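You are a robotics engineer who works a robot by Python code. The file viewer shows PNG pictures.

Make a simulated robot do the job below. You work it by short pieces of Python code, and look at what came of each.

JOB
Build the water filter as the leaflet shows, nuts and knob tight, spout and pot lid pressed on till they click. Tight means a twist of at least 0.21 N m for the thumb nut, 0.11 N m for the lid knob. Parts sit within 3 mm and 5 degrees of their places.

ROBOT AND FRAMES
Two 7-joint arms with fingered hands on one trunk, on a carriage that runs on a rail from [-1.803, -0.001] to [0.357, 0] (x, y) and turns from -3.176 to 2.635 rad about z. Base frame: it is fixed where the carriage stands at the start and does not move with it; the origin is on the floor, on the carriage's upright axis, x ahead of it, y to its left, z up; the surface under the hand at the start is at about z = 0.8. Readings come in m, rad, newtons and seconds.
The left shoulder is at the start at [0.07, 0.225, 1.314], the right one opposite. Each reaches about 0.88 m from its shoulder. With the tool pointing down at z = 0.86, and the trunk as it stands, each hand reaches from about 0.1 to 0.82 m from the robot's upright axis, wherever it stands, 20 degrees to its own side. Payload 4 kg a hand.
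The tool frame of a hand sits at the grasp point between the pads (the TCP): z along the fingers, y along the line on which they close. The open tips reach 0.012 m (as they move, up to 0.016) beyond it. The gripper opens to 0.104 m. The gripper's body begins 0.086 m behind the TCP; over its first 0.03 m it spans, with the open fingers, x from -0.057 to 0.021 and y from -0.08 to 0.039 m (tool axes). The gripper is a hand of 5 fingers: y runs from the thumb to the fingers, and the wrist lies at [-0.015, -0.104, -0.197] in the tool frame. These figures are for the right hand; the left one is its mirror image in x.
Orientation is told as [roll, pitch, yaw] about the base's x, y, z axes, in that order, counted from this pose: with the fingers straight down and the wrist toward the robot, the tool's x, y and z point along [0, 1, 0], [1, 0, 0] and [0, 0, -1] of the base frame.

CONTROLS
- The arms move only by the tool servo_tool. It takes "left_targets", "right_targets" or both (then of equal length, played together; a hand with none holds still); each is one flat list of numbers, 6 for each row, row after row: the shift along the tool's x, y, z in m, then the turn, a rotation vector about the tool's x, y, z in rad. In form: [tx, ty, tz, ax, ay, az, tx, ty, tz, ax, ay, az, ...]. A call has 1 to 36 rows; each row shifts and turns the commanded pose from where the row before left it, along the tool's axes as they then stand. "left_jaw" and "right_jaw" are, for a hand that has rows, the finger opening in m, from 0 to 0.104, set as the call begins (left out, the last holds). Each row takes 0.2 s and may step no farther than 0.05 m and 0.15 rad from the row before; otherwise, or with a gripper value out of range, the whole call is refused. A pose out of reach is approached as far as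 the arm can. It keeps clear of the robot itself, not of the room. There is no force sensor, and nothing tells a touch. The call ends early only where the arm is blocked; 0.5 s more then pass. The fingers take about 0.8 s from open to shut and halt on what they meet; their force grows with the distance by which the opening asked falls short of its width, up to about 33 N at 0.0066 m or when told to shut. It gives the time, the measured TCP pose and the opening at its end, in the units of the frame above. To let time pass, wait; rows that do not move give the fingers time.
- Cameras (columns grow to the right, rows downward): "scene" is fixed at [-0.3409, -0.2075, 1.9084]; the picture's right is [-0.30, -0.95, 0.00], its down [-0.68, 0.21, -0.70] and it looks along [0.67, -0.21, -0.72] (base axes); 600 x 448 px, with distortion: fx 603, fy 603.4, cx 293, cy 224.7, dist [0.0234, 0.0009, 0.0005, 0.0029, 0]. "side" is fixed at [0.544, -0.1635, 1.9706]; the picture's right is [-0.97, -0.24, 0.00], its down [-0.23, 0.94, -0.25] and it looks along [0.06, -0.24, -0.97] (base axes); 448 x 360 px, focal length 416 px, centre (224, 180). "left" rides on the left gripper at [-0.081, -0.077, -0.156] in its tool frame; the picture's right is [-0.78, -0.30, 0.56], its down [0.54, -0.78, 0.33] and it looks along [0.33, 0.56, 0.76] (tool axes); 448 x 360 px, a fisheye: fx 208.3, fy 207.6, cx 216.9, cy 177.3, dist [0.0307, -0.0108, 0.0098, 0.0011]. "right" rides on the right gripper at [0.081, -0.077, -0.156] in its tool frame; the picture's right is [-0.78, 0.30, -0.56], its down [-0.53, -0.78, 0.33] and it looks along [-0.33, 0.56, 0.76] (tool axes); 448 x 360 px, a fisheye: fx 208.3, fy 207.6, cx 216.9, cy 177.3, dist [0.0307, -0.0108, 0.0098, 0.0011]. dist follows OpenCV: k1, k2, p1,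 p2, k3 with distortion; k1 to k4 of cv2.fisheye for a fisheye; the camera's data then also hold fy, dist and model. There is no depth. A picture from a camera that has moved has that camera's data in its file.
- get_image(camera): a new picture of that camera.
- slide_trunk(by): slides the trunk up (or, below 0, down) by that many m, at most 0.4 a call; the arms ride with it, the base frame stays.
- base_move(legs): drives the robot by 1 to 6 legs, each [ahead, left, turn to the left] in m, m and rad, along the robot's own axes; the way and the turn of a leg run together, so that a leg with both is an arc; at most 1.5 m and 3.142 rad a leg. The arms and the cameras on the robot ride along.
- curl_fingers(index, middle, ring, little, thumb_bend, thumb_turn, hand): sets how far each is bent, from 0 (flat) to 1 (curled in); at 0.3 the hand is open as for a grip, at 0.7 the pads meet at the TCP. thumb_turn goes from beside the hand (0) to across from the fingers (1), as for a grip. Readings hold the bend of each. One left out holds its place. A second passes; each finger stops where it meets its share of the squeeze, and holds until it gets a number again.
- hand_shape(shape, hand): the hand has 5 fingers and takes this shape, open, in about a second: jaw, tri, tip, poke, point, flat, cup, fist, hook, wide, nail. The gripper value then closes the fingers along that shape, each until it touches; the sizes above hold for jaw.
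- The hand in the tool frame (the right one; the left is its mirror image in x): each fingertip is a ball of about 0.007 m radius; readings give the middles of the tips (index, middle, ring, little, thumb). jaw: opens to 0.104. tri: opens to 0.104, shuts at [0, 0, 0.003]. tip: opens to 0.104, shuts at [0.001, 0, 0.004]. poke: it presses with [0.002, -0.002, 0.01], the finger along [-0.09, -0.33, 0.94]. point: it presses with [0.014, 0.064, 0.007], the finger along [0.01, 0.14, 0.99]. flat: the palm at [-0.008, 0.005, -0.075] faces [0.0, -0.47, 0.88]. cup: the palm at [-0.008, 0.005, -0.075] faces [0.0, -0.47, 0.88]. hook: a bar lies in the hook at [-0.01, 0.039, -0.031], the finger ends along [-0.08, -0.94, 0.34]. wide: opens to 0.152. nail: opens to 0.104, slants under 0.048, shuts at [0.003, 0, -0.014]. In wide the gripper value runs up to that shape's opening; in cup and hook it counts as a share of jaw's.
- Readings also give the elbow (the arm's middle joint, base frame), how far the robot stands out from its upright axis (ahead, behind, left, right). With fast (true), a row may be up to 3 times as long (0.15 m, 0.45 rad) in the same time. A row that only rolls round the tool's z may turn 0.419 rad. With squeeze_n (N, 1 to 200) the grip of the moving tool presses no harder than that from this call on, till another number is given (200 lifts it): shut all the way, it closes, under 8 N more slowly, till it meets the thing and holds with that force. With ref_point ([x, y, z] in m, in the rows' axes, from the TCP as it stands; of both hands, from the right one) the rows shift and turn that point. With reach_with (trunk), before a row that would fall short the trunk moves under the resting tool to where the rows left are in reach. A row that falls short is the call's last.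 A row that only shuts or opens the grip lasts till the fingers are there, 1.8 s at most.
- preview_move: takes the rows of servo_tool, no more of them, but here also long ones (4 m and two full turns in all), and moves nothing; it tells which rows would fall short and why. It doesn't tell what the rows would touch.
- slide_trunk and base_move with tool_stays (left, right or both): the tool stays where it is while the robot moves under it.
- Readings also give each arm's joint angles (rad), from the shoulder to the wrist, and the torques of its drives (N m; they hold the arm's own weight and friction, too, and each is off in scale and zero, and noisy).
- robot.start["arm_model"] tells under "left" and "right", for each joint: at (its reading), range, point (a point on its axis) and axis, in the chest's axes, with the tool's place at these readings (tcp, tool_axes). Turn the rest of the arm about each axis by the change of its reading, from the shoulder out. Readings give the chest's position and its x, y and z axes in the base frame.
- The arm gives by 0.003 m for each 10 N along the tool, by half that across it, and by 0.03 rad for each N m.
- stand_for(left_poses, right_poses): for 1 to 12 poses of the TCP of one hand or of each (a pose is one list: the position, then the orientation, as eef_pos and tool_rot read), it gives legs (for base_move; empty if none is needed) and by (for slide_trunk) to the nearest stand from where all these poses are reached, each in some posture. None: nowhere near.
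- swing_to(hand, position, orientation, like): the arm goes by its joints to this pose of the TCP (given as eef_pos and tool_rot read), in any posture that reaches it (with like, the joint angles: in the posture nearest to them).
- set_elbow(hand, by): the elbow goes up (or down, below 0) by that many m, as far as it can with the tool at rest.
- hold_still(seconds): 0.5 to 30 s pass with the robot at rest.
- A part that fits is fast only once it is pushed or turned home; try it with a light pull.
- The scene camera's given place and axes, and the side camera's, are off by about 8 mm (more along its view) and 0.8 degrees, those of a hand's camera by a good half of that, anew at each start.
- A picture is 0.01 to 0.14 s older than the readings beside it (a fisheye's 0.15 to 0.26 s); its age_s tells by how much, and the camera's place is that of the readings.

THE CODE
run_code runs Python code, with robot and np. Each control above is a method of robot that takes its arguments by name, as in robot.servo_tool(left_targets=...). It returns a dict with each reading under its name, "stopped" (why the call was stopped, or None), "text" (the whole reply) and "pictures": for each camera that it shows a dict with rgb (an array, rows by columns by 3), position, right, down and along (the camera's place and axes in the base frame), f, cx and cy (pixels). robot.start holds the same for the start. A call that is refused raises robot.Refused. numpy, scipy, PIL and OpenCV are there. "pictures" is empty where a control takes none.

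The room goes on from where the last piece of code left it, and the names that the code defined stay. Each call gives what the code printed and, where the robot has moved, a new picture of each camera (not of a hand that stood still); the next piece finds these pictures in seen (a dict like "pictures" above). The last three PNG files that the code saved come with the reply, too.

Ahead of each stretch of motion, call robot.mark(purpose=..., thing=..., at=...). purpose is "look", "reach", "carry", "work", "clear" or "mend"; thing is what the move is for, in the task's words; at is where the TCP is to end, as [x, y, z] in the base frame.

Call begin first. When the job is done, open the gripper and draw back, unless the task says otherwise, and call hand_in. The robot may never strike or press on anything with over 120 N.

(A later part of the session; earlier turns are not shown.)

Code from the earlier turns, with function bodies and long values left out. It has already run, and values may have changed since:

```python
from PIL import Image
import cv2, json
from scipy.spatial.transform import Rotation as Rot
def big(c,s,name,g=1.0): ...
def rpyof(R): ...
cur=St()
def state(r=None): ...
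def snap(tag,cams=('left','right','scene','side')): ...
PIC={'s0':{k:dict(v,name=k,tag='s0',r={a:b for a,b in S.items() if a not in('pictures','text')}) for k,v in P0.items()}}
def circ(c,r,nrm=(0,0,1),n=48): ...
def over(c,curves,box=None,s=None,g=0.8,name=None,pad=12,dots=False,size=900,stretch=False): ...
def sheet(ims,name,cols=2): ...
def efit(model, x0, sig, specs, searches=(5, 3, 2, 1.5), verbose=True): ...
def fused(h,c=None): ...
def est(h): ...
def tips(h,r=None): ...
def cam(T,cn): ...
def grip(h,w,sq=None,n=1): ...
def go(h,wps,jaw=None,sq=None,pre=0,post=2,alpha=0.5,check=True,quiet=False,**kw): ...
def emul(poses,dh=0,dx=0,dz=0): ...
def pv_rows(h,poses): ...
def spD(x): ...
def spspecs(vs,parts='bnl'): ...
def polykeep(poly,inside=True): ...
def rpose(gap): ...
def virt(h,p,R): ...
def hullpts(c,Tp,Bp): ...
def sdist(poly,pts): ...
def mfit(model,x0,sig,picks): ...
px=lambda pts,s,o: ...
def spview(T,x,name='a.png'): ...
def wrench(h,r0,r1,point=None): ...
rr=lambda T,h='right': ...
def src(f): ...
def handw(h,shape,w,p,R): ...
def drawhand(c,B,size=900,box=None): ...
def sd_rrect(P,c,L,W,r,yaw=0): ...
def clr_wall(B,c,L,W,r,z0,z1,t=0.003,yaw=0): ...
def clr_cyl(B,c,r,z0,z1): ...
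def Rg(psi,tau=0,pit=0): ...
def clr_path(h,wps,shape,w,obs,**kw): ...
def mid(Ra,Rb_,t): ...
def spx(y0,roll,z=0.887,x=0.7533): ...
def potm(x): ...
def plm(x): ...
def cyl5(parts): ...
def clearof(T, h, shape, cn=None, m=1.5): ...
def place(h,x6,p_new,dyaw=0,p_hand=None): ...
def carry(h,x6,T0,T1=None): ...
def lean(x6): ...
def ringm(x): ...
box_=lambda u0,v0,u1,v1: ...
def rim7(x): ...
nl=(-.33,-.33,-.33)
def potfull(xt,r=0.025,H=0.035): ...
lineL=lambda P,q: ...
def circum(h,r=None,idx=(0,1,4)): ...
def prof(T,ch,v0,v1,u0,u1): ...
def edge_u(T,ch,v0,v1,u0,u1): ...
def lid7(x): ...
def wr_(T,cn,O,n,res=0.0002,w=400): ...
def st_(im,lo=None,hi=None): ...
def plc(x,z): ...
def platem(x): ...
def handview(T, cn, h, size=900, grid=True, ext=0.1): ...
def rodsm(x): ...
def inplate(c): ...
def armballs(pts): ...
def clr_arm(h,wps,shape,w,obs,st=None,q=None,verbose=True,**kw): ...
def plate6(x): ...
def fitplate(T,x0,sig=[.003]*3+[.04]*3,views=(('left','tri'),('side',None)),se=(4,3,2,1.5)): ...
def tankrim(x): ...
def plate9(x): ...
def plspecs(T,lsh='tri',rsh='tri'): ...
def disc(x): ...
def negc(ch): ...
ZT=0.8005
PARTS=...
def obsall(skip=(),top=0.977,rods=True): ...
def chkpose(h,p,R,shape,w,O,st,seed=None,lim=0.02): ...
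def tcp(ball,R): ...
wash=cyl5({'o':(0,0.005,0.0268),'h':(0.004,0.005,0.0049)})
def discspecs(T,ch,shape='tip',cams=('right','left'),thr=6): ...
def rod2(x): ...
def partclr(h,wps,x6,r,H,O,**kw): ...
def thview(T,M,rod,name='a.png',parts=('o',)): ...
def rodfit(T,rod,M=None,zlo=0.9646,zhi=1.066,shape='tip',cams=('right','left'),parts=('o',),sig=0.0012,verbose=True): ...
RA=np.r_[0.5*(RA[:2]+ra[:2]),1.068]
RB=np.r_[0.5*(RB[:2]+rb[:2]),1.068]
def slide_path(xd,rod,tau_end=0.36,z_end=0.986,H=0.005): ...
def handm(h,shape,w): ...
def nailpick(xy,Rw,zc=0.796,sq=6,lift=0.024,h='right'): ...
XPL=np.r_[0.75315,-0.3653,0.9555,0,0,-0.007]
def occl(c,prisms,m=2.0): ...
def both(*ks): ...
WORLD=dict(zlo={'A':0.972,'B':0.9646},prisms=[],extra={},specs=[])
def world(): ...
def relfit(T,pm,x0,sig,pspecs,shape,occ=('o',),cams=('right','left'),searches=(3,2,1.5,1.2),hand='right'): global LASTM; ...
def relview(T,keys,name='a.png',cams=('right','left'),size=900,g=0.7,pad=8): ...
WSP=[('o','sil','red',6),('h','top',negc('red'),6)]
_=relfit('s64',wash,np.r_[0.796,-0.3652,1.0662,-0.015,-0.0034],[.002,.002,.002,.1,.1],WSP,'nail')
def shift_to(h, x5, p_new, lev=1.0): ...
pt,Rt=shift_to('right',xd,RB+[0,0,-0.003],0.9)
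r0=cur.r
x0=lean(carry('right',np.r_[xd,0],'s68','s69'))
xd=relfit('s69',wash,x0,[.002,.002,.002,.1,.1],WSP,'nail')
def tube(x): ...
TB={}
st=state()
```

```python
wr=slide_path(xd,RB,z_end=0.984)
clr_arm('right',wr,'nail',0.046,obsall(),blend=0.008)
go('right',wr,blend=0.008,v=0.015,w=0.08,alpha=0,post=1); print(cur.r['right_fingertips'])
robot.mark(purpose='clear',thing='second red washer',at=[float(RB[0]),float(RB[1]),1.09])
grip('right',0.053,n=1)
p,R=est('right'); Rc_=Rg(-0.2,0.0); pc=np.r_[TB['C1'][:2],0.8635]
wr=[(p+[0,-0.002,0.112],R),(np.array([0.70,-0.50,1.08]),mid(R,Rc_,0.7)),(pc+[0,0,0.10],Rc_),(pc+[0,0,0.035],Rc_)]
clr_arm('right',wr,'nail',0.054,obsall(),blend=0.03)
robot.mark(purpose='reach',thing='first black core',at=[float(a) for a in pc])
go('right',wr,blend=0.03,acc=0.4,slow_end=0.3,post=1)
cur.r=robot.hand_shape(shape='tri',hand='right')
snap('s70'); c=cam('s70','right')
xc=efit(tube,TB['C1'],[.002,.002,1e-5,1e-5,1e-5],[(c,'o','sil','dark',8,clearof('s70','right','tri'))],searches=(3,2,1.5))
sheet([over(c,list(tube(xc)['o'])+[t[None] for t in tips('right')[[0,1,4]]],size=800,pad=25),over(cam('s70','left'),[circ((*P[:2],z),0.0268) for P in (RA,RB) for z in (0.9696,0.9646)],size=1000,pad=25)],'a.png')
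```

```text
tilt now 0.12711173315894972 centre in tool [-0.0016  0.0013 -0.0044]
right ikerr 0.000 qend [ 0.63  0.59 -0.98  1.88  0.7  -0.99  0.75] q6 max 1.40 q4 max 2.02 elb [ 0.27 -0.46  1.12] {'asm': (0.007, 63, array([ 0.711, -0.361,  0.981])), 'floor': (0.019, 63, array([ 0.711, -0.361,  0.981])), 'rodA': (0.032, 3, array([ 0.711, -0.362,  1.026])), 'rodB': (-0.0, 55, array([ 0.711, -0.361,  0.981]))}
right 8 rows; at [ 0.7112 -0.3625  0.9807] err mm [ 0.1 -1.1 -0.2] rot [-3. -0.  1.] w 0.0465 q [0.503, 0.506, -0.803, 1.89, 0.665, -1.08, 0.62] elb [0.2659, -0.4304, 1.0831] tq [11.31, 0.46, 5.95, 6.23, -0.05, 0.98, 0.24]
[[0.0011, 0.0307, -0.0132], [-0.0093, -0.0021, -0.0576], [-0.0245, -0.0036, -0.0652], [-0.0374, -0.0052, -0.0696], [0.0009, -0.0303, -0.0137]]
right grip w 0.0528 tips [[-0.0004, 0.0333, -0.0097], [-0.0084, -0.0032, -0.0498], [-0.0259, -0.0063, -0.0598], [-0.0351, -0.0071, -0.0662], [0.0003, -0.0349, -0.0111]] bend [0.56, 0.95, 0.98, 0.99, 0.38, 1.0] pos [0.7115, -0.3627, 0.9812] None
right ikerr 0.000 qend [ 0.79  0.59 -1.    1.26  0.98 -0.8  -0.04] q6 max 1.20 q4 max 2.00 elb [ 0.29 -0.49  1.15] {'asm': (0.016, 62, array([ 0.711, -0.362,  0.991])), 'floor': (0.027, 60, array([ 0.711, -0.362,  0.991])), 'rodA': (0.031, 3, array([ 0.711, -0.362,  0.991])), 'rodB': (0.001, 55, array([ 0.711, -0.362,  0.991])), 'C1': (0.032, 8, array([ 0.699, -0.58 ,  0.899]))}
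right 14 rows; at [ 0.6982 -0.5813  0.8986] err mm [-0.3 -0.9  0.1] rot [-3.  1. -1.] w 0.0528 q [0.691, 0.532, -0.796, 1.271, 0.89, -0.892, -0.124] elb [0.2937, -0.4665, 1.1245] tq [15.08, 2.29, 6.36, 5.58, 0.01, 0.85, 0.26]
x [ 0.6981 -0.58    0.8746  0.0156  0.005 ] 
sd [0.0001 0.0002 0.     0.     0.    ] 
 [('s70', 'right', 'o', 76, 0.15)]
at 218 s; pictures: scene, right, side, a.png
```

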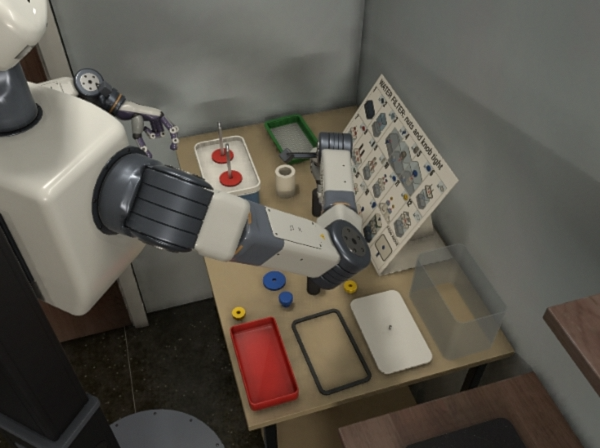

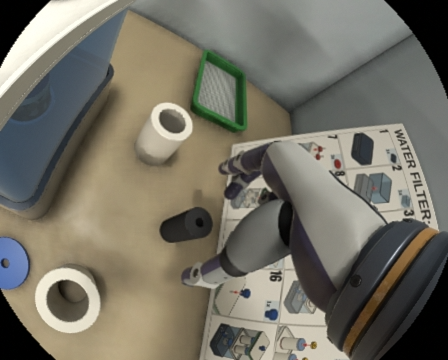

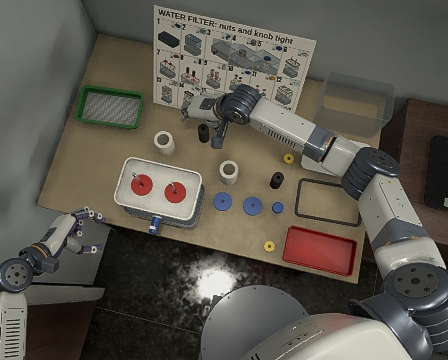

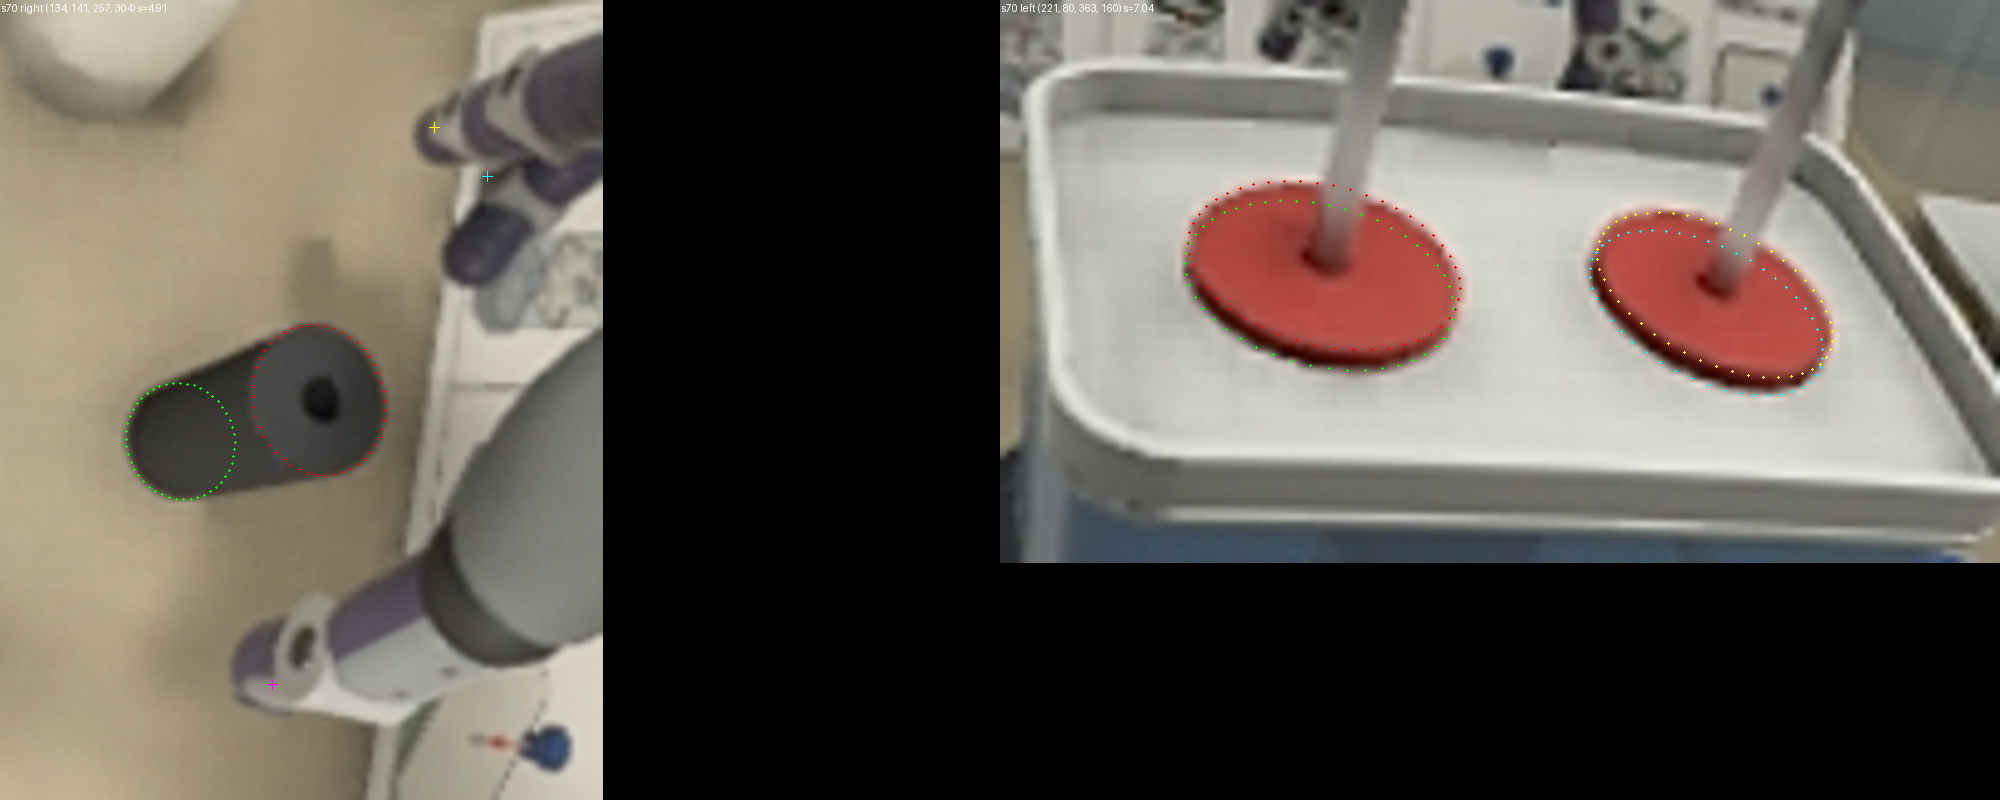

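```python
import inspect
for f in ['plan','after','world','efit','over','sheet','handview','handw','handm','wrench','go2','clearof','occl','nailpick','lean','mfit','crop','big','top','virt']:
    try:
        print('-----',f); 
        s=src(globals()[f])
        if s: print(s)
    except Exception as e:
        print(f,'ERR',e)
print(WORLD.keys(), WORLD['zlo'], WORLD['specs'], len(WORLD['prisms']))
print('pc',pc,'xc',xc, 'est',est('right'))
print(PARTS, TB)
print({k:v for k,v in cur.r.items() if k not in('pictures','text')})
snap('s71')
sheet([big(cam('s71','right')) if False else cam('s71','right')['rgb'],cam('s71','scene')['rgb']],'a.png') if False else None
```

```text
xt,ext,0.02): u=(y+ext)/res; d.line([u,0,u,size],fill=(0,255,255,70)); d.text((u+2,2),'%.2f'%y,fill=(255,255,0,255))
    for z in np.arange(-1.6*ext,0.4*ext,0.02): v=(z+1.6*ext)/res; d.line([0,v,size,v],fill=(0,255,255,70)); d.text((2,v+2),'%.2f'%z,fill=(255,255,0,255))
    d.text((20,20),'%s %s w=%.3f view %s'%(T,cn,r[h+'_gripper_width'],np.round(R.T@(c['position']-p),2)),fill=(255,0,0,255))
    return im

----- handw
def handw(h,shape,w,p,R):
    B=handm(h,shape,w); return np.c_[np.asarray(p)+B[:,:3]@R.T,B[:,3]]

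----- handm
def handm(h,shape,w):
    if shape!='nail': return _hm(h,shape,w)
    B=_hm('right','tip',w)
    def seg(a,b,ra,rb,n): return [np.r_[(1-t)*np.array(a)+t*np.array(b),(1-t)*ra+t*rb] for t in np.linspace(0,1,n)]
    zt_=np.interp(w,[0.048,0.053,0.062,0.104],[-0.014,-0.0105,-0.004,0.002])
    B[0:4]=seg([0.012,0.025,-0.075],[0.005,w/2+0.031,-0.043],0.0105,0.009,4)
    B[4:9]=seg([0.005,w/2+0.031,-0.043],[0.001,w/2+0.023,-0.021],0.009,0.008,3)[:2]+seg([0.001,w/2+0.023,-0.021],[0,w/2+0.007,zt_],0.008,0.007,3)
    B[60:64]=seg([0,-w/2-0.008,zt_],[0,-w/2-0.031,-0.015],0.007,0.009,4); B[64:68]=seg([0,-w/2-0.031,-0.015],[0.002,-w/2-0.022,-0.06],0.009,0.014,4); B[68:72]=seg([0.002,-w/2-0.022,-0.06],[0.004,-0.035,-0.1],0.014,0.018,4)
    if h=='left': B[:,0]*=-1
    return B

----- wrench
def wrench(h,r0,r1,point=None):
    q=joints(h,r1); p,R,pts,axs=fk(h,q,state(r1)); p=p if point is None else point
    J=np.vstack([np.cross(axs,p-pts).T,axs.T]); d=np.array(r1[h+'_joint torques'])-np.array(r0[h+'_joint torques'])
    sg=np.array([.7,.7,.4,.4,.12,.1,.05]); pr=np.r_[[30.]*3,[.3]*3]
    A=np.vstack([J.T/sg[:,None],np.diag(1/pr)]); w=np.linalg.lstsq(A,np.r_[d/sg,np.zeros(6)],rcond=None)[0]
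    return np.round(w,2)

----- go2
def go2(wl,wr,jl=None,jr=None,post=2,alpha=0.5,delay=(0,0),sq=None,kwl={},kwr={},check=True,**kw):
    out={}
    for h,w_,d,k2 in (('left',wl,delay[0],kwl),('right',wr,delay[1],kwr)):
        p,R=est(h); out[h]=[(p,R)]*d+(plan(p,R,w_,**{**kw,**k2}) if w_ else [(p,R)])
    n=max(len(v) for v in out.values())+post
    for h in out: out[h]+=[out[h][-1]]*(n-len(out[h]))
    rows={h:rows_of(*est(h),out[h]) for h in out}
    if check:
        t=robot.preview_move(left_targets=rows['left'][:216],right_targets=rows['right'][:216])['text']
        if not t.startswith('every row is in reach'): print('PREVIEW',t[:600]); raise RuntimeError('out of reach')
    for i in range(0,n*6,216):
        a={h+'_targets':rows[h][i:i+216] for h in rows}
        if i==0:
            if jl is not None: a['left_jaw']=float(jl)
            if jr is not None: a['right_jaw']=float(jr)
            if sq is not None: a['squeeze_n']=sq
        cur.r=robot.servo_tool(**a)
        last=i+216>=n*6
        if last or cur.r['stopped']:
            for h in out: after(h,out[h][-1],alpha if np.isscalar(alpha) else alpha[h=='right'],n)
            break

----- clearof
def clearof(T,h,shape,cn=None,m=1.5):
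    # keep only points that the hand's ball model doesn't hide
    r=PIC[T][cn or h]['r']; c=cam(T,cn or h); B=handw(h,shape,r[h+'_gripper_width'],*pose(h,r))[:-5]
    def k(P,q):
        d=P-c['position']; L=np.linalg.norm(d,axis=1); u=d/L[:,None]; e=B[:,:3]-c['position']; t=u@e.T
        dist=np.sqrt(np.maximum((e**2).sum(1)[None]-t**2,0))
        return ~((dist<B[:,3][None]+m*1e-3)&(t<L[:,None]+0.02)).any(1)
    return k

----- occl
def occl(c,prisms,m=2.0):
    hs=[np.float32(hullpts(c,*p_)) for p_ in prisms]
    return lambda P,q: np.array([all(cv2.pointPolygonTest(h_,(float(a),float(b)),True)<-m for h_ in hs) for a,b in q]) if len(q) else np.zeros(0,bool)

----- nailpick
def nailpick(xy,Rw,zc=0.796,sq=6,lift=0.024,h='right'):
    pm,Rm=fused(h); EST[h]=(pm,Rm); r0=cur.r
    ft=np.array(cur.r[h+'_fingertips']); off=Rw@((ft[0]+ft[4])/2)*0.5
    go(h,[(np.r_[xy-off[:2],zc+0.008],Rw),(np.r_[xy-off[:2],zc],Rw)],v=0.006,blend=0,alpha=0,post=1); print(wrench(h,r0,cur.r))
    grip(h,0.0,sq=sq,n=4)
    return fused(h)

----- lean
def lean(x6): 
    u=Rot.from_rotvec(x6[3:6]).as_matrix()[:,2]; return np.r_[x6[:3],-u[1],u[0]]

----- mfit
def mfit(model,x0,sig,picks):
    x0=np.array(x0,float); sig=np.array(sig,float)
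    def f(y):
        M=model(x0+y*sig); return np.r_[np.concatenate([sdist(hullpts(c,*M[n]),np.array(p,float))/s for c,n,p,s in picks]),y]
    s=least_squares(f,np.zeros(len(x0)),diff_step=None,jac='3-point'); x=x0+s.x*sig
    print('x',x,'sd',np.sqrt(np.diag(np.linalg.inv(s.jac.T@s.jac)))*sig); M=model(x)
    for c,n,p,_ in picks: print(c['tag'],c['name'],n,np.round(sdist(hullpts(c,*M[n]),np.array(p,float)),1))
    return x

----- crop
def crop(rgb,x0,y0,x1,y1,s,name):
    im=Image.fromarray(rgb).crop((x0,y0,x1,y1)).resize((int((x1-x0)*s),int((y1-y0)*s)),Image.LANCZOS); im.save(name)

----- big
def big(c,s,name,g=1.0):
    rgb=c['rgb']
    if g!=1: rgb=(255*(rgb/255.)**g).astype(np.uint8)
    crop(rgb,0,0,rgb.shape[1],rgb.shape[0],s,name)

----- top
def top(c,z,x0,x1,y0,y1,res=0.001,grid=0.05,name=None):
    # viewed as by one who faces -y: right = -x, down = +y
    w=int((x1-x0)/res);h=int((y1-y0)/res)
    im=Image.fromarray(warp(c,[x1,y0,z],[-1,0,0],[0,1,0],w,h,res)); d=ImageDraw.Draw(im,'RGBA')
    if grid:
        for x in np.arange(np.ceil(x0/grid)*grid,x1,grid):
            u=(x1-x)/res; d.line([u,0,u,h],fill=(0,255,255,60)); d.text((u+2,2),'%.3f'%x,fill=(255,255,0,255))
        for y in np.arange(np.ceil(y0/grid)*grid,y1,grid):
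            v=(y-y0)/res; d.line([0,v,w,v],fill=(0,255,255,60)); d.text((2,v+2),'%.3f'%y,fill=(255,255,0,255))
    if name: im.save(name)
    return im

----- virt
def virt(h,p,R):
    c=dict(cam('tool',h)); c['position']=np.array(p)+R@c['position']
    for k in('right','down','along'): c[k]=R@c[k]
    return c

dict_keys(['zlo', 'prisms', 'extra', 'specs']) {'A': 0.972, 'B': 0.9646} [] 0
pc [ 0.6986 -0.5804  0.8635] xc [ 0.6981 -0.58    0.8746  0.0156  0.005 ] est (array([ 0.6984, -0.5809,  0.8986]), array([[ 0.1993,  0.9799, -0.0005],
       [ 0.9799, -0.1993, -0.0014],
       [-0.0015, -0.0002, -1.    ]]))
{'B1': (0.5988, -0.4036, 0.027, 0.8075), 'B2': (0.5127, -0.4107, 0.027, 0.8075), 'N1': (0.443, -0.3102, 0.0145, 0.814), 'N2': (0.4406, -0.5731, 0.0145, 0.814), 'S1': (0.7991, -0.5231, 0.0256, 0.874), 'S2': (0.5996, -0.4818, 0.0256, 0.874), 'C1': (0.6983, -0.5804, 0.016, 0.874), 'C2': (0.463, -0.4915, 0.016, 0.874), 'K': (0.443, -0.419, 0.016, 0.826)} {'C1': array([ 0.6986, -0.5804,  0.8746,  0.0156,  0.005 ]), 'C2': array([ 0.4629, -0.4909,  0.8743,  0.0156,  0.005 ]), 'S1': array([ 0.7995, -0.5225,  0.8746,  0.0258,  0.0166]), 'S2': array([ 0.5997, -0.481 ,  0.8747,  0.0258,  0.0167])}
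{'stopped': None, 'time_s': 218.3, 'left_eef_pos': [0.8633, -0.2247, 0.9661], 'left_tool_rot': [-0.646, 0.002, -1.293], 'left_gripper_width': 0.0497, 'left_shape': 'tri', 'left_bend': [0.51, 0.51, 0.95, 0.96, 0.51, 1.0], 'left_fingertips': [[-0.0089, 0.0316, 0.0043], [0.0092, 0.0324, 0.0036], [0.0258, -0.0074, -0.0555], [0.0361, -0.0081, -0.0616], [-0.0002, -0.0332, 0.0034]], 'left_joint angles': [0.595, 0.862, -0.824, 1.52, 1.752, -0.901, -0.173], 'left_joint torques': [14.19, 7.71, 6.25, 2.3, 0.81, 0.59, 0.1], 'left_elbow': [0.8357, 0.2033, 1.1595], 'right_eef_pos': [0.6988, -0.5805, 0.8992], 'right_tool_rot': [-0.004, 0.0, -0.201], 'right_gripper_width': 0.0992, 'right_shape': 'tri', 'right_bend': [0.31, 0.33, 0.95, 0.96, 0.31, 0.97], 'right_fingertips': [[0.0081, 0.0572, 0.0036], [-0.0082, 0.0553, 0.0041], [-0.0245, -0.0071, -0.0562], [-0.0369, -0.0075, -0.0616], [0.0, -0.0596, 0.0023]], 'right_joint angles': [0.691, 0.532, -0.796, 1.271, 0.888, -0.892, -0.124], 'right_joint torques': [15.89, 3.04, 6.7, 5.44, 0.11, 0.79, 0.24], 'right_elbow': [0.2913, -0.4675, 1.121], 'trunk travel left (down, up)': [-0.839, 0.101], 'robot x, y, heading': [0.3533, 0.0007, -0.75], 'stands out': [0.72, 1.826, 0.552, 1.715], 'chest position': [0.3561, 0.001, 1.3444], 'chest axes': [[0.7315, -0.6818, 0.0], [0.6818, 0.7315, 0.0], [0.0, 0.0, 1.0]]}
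at 218 s; pictures: none, as the robot has not moved
```

```python
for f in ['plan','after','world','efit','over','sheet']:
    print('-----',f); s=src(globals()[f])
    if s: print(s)
sheet([Image.fromarray(cam('s71','right')['rgb']).resize((896,720)),Image.fromarray(cam('s71','left')['rgb']).resize((896,720))],'a.png')
big(cam('s71','scene'),2,'b.png')
```

```text
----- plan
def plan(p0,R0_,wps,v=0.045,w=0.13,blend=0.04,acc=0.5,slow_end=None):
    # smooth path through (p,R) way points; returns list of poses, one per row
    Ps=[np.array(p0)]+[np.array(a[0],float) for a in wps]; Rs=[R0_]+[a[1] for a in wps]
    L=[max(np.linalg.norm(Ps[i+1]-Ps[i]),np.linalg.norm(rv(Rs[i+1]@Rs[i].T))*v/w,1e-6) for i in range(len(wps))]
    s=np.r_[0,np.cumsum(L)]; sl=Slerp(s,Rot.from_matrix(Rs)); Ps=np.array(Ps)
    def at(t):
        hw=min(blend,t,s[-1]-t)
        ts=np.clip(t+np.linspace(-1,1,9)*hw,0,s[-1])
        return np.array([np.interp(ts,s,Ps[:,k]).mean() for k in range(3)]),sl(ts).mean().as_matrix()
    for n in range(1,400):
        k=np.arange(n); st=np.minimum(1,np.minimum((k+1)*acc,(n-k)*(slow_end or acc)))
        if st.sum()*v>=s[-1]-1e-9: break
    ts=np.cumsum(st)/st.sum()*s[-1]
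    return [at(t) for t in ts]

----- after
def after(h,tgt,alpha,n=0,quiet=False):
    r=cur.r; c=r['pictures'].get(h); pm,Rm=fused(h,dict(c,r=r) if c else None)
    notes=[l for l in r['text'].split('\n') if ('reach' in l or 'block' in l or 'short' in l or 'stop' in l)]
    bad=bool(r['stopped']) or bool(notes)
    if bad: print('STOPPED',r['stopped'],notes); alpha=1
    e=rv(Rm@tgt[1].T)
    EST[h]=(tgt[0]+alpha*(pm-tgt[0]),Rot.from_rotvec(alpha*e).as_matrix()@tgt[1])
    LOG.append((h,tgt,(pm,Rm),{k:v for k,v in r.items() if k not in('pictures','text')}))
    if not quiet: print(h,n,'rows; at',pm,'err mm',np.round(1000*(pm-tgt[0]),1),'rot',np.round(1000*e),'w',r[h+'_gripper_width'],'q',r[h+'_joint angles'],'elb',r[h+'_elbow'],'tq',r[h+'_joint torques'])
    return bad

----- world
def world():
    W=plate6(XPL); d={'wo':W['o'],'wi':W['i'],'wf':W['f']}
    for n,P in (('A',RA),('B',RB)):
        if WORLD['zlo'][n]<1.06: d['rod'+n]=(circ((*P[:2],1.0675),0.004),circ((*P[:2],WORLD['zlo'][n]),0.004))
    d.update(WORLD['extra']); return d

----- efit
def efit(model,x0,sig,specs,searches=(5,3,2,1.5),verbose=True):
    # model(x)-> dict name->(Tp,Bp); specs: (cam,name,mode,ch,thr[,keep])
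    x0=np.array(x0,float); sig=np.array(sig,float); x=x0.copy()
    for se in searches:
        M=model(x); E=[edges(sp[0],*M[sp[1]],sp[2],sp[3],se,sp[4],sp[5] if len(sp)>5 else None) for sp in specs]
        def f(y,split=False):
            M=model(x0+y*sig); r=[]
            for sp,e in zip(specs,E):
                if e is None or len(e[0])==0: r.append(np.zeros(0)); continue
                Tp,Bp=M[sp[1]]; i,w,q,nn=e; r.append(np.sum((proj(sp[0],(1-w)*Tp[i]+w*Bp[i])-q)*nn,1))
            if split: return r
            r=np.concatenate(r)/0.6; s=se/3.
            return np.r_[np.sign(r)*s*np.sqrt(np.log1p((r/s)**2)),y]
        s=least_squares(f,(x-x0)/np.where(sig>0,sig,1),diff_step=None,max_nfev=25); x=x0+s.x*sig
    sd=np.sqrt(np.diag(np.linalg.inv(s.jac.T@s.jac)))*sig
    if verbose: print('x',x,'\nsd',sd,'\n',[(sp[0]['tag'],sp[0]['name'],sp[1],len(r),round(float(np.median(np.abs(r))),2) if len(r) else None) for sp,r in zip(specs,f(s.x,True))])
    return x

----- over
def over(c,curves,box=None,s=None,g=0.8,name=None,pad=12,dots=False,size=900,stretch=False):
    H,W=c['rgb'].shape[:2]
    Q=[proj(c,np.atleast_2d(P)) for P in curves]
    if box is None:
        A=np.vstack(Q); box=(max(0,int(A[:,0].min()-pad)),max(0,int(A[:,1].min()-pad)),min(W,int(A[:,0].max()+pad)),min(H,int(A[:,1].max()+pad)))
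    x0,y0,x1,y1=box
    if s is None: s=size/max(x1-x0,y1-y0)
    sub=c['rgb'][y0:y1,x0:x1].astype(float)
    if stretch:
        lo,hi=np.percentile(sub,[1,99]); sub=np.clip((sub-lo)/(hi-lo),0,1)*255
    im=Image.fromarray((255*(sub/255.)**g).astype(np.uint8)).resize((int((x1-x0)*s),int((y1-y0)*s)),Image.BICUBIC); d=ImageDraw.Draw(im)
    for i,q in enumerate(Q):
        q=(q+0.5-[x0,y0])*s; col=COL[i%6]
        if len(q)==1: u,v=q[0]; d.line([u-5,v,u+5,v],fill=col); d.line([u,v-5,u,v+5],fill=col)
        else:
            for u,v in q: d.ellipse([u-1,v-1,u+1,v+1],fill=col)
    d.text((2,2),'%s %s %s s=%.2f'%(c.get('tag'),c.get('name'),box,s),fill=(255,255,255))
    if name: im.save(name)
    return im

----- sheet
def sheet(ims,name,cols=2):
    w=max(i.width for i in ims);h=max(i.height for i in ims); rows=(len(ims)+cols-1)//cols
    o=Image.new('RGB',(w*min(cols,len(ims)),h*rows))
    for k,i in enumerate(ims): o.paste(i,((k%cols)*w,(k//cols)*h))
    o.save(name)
at 218 s; pictures: a.png, b.png
```

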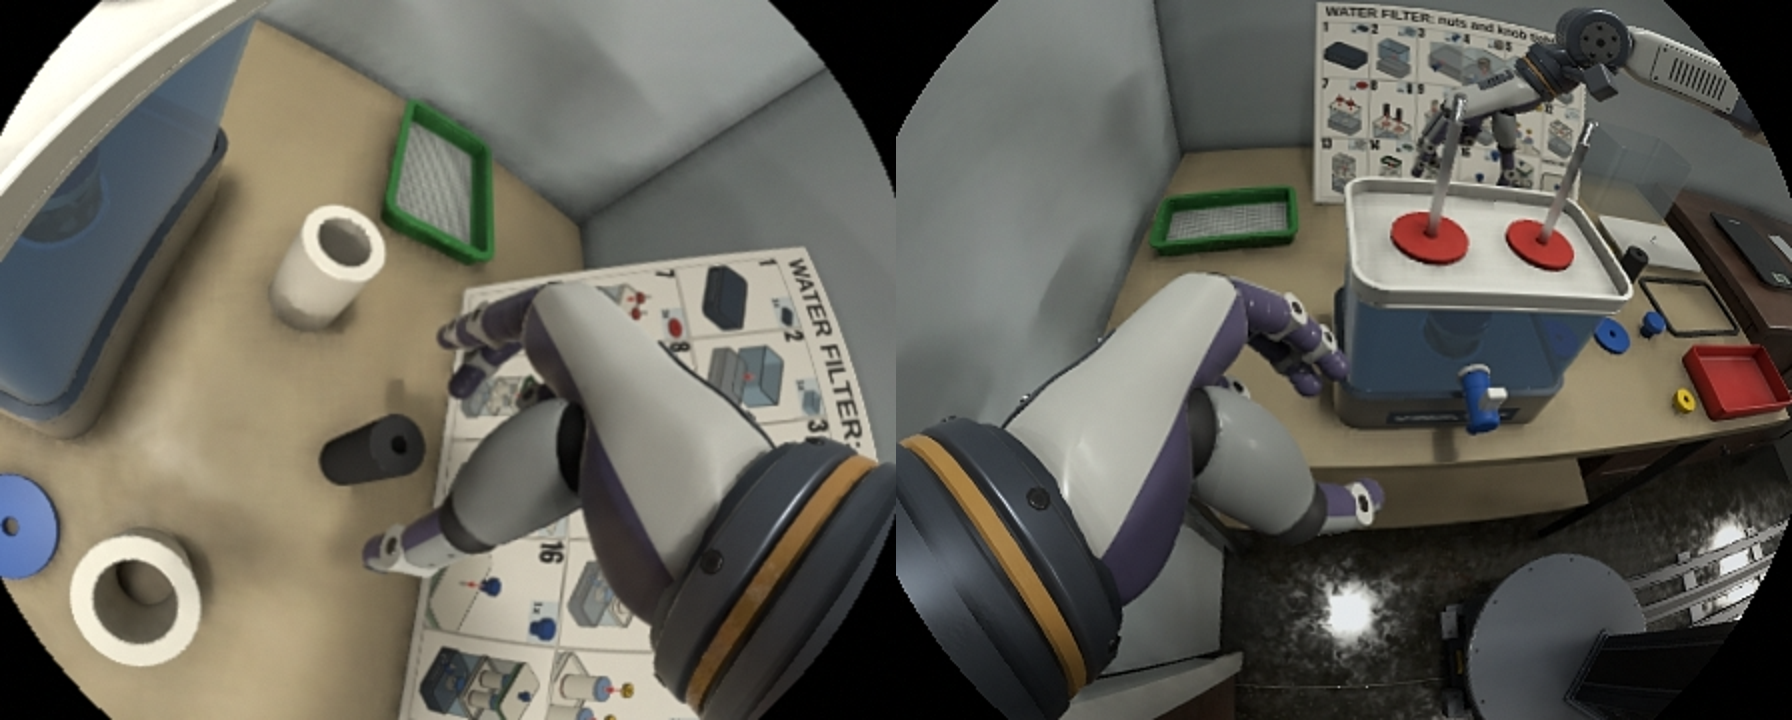

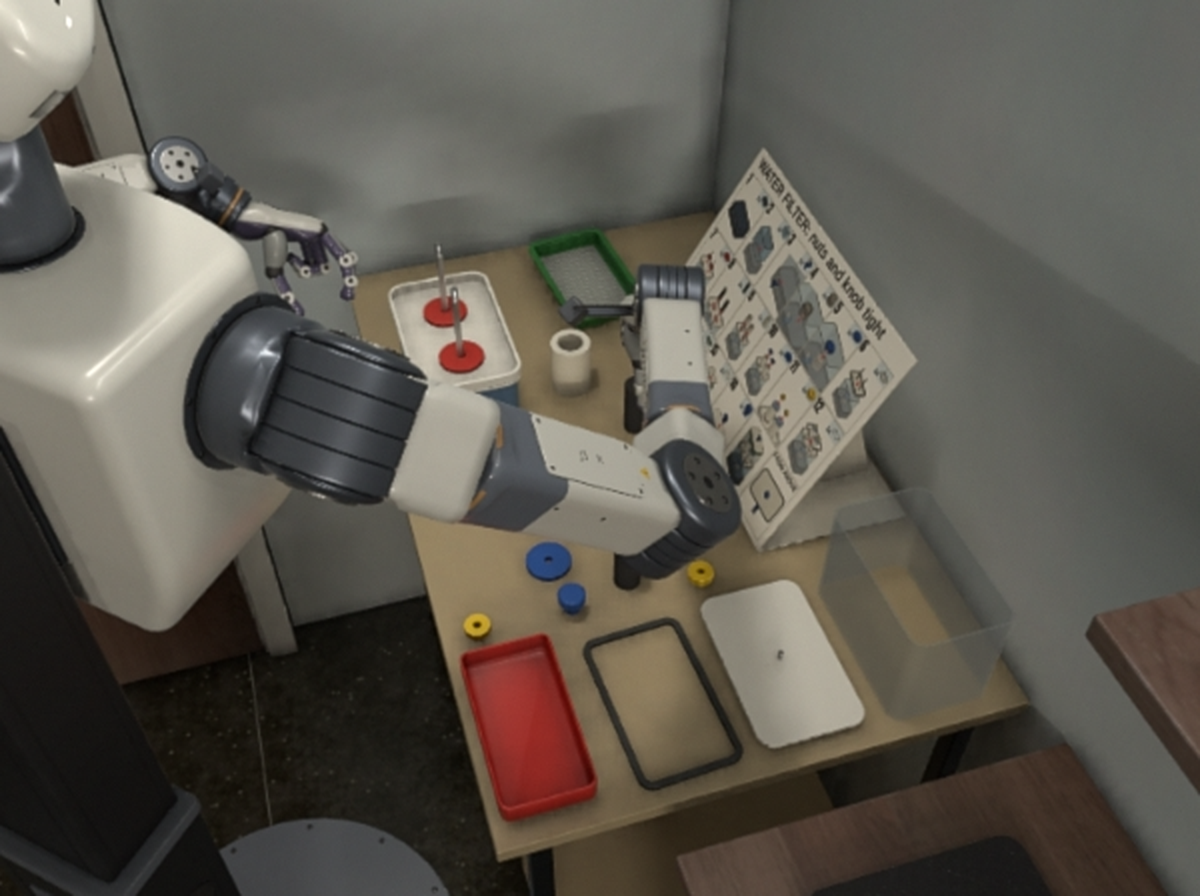

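```python
robot.mark(purpose='reach',thing='first black core',at=[float(v) for v in pc])
go('right',[(pc,Rc_)],jaw=0.05,v=0.015,post=2,alpha=0.5)
snap('s72',('right',))
c=cam('s72','right'); M=cyl5({'o':(0,0.074,0.0155)})(np.r_[xc[:2],0.8005,0,0])
over(c,list(M['o']),pad=50,name='a.png')
print(tips('right'))
```

```text
right 6 rows; at [ 0.6979 -0.5815  0.8653] err mm [-0.7 -1.1  1.8] rot [-3.  1. -1.] w 0.0494 q [0.679, 0.504, -0.829, 1.183, 0.904, -0.81, -0.164] elb [0.2959, -0.459, 1.1164] tq [15.4, 2.74, 6.03, 5.48, 0.11, 0.76, 0.18]
[[ 0.7306 -0.5789  0.8613]
 [ 0.7272 -0.5967  0.861 ]
 [ 0.6859 -0.6041  0.9217]
 [ 0.6812 -0.6144  0.9275]
 [ 0.6662 -0.5753  0.8622]]
at 220 s; pictures: scene, right, side, a.png
```

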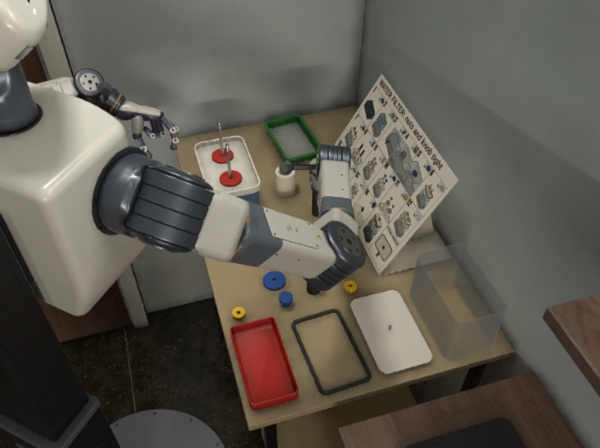

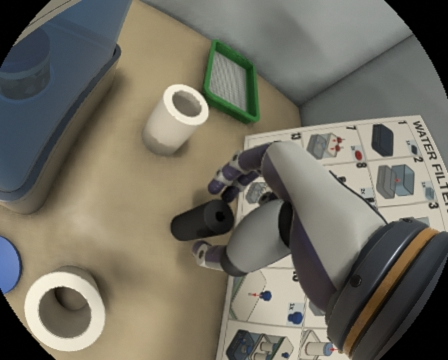

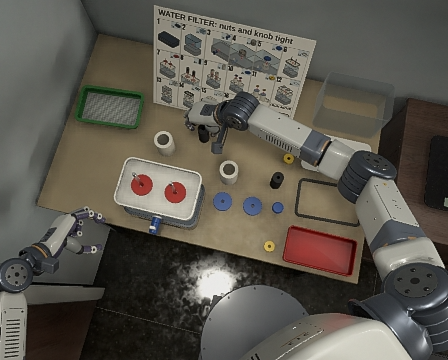

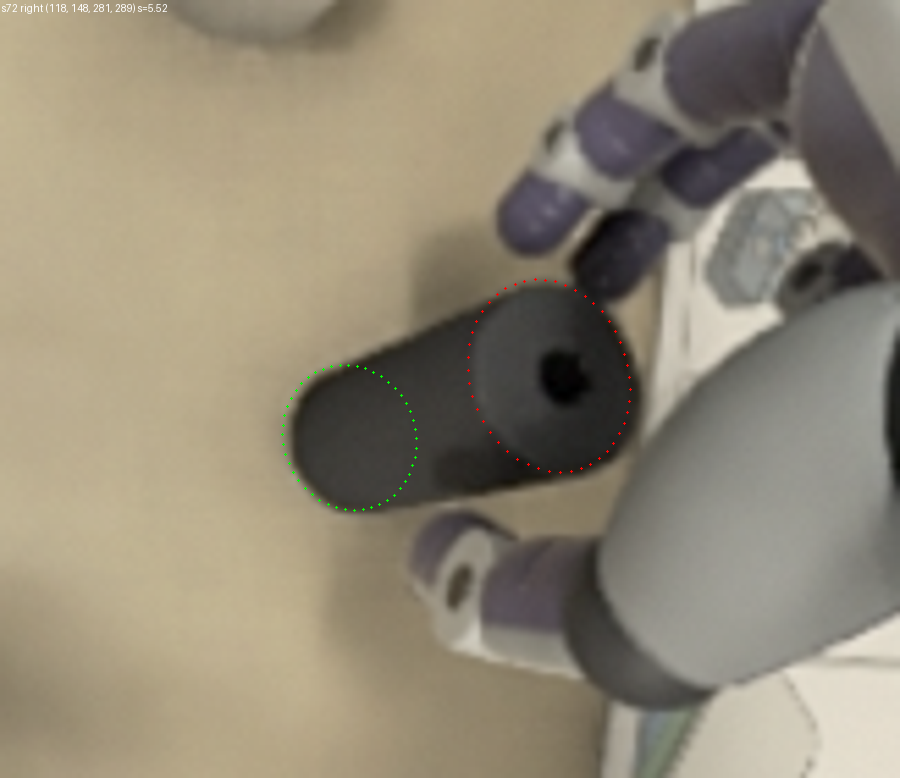

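```python
grip('right',0.0,sq=12,n=1)
print('circum',circum('right'))
robot.mark(purpose='carry',thing='first black core',at=[0.796,-0.366,1.035])
p,R=est('right')
go('right',[(p+[0,0,0.03],R)],v=0.02,post=2,alpha=0.5)
snap('s73',('right',))
del PARTS['C1']
pm,Rm=fused('right'); cc=pm+Rm@circum('right'); print('circ world',cc, circum('right'))
core=cyl5({'o':(0,0.074,0.0155),'h':(0.073,0.074,0.005)})
c=cam('s73','right'); x0=np.r_[cc[:2],0.8005+0.03,0,0]
kh=clearof('s73','right','tri',m=3)
x5=efit(core,x0,[.002,.002,.002,.05,.05],[(c,'o','sil',nl,8,kh),(c,'h','top',nl,4,kh)])
M=core(x5); over(c,list(M['o'])+[M['h'][0]],pad=40,name='a.png',g=0.6)
```

```text
right grip w 0.0264 tips [[0.0084, 0.0198, 0.0042], [-0.0094, 0.0187, 0.0041], [-0.0245, -0.0071, -0.0562], [-0.0358, -0.0081, -0.0636], [-0.0005, -0.0214, 0.0031]] bend [0.6, 0.61, 0.96, 0.97, 0.59, 1.0] pos [0.6978, -0.5818, 0.8656] None
circum [ 0.0007 -0.0001  0.0037]
right 5 rows; at [ 0.6972 -0.58    0.8941] err mm [-1.   1.  -0.4] rot [-3.  1. -0.] w 0.024 q [0.693, 0.539, -0.815, 1.269, 0.894, -0.876, -0.115] elb [0.2937, -0.4712, 1.1226] tq [15.22, 2.05, 6.64, 5.28, 0.18, 0.85, 0.17]
circ world [ 0.6971 -0.5782  0.8905] [ 0.0017 -0.0004  0.0035]
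x [ 0.6963 -0.5813  0.8301 -0.029   0.0227] 
sd [0.0003 0.0004 0.0011 0.0068 0.0046] 
 [('s73', 'right', 'o', 43, 0.09), ('s73', 'right', 'h', 45, 0.34)]
at 223 s; pictures: scene, right, side, a.png
```

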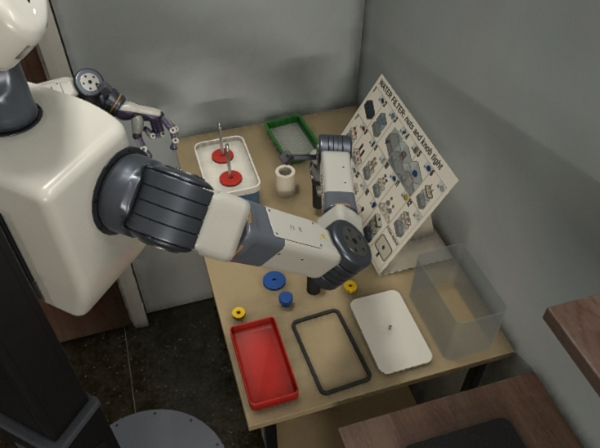

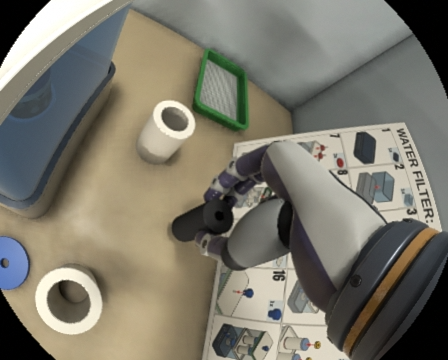

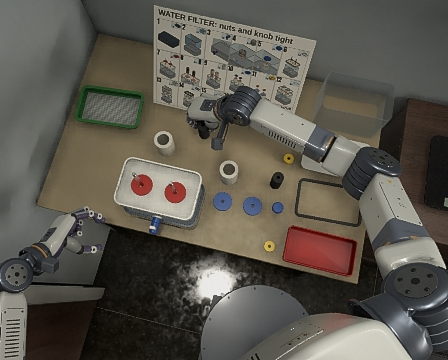

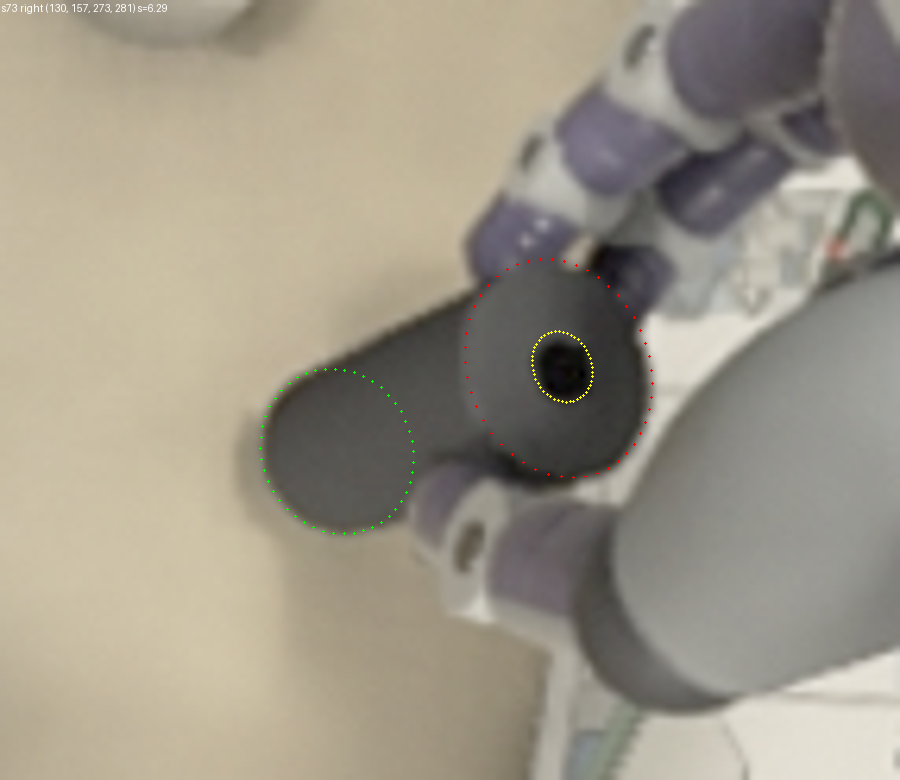

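```python
xh=x5.copy()
pA,RA_=shift_to('right',x5,np.r_[RA[:2],1.074],lev=1.0)
p,R=est('right')
wps=[(np.r_[p[:2]+[0.012,0.03],1.07],mid(R,RA_,0.5)),(np.r_[pA[:2]+[-0.012,-0.05],pA[2]+0.012],RA_),(pA,RA_)]
O=obsall()
q=clr_arm('right',wps,'tri',0.024,O,blend=0.05)
partclr('right',wps,x5,0.0155,0.074,O,blend=0.05)
print(pA,rpyof(RA_))
for z in (1.10,1.06,1.033): print(chkpose('right',np.r_[pA[:2],z],RA_,'tri',0.024,O,state(),seed=q))
```

```text
right ikerr 0.000 qend [ 1.31  0.38 -1.27  1.72  0.93 -1.28  0.75] q6 max 1.28 q4 max 1.72 elb [ 0.41 -0.51  1.27] {}
part {'rodA': (0.01, array([ 0.793, -0.381,  1.141]))}
[ 0.796  -0.3665  1.1381] [ 0.0299 -0.0159 -0.201 ]
('ik 0.000', array([ 1.25,  0.39, -1.31,  1.71,  0.87, -1.22,  0.76]), array([ 0.4 , -0.5 ,  1.25]), {})
('ik 0.000', array([ 1.18,  0.39, -1.33,  1.68,  0.8 , -1.16,  0.76]), array([ 0.4 , -0.5 ,  1.23]), {'rodA': (0.009, 60)})
('ik 0.000', array([ 1.13,  0.38, -1.35,  1.66,  0.76, -1.12,  0.75]), array([ 0.39, -0.49,  1.21]), {'rodA': (0.009, 60)})
at 223 s; pictures: none, as the robot has not moved
```

```python
go('right',wps,blend=0.05,post=3,alpha=0.5,slow_end=0.25)
snap('s74')
def corespecs(ch=nl): return [('o','sil',ch,8),('h','top',ch,4)]
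x0=lean(carry('right',xh,'s73','s74')); print(x0)
x5=relfit('s74',core,x0,[.002,.002,.0015,.03,.03],[('o','sil',nl,8)],'tri')
print('off mm',np.round(1000*(x5[:3]-np.r_[RA[:2],1.068]),1))
relview('s74',['o','h','rodA'],pad=15,g=0.6)
```

```text
right 14 rows; at [ 0.7948 -0.3665  1.1378] err mm [-1.2 -0.  -0.3] rot [1. 3. 1.] w 0.0243 q [1.021, 0.244, -0.901, 1.73, 0.712, -1.524, 0.531] elb [0.416, -0.46, 1.1831] tq [16.31, -2.33, 7.24, 4.26, -0.31, 0.79, 0.2]
[ 0.7953 -0.3659  1.0739  0.002   0.0024]
s74 part [ 0.7964 -0.3656  1.0743  0.0122 -0.0156] cam d [-0.3  0.2  0.4  1.2  1.4  1.7 -0.3  0.1 -0.1  0.5  1.4  0.8]
off mm [ 0.3 -0.   6.3]
at 226 s; pictures: scene, right, side, a.png
```

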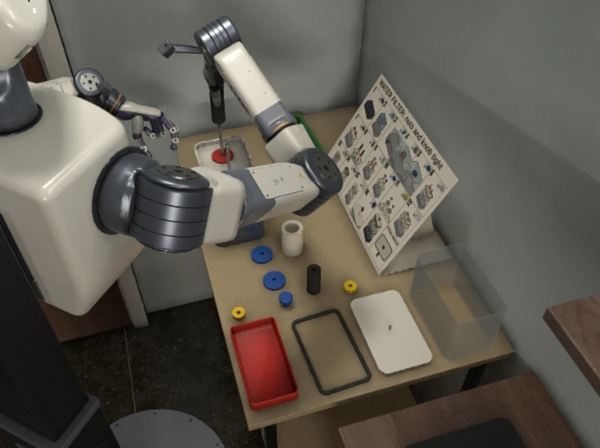

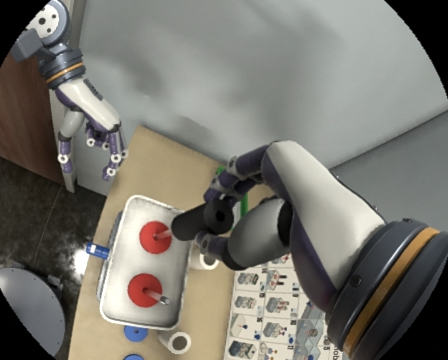

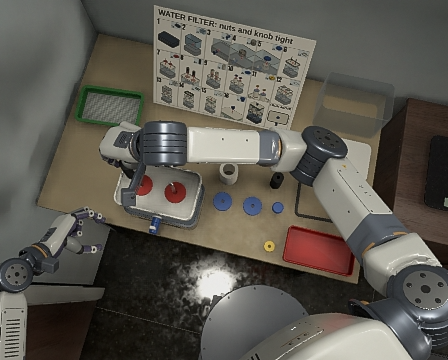

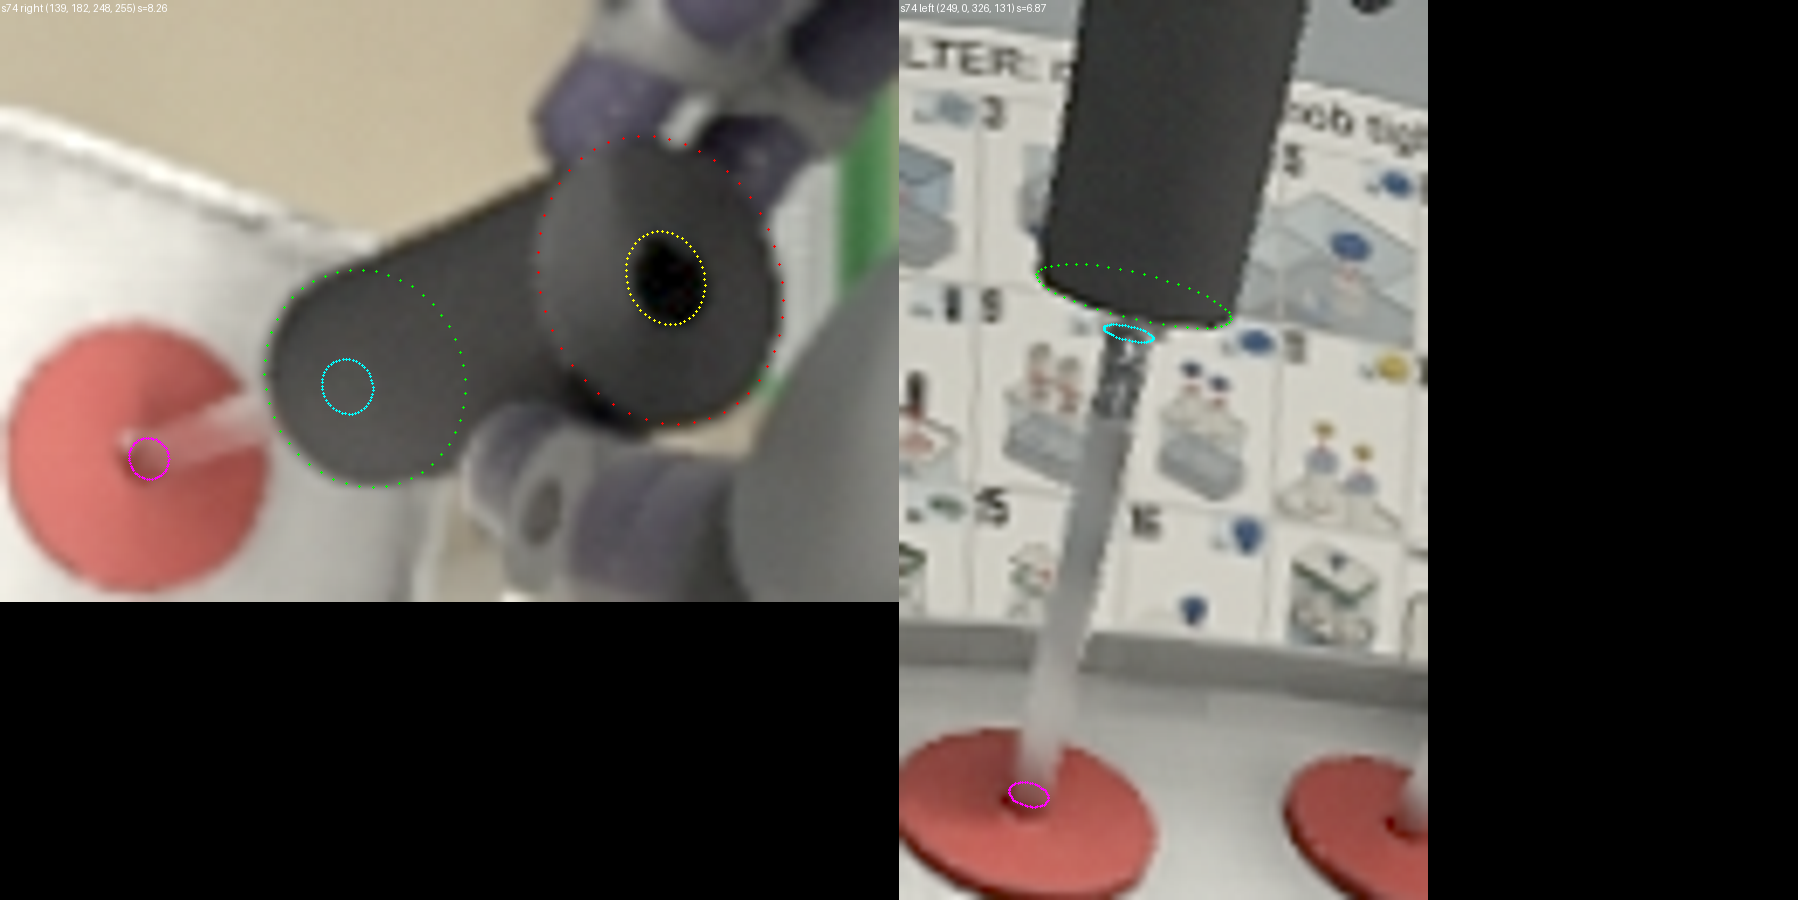

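```python
r0=cur.r
p1,R1=shift_to('right',x5,np.r_[RA[:2],1.061],lev=0.5)
go('right',[(p1,R1)],v=0.005,post=2,alpha=0)
print(wrench('right',r0,cur.r))
snap('s75',('left','right'))
x0=lean(carry('right',x5,'s74','s75')); print(x0)
x5b=relfit('s75',core,x0,[.002,.002,.003,.03,.03],[('o','sil',nl,8)],'tri')
print('off mm',np.round(1000*(x5b[:3]-np.r_[RA[:2],1.068]),1))
relview('s75',['o','h','rodA'],pad=15,g=0.6)
```

```text
right 6 rows; at [ 0.7967 -0.3658  1.1259] err mm [1.  0.3 1.2] rot [ 8. -6.  0.] w 0.0243 q [1.0, 0.248, -0.911, 1.723, 0.696, -1.497, 0.525] elb [0.4192, -0.4587, 1.1738] tq [17.15, -1.79, 7.08, 3.87, -0.36, 0.75, 0.22]
[ 0.4  -0.58 -0.04  0.05  0.09 -0.01]
[ 0.7983 -0.3648  1.0623  0.0136 -0.0156]
s75 part [ 0.7971 -0.3652  1.0616  0.0178 -0.0075] cam d [ 0.   0.8  1.2  1.8  0.5  1.6 -0.4  0.1 -0.2  0.2  1.7  0.7]
off mm [ 1.   0.4 -6.4]
at 227 s; pictures: scene, right, side, a.png
```

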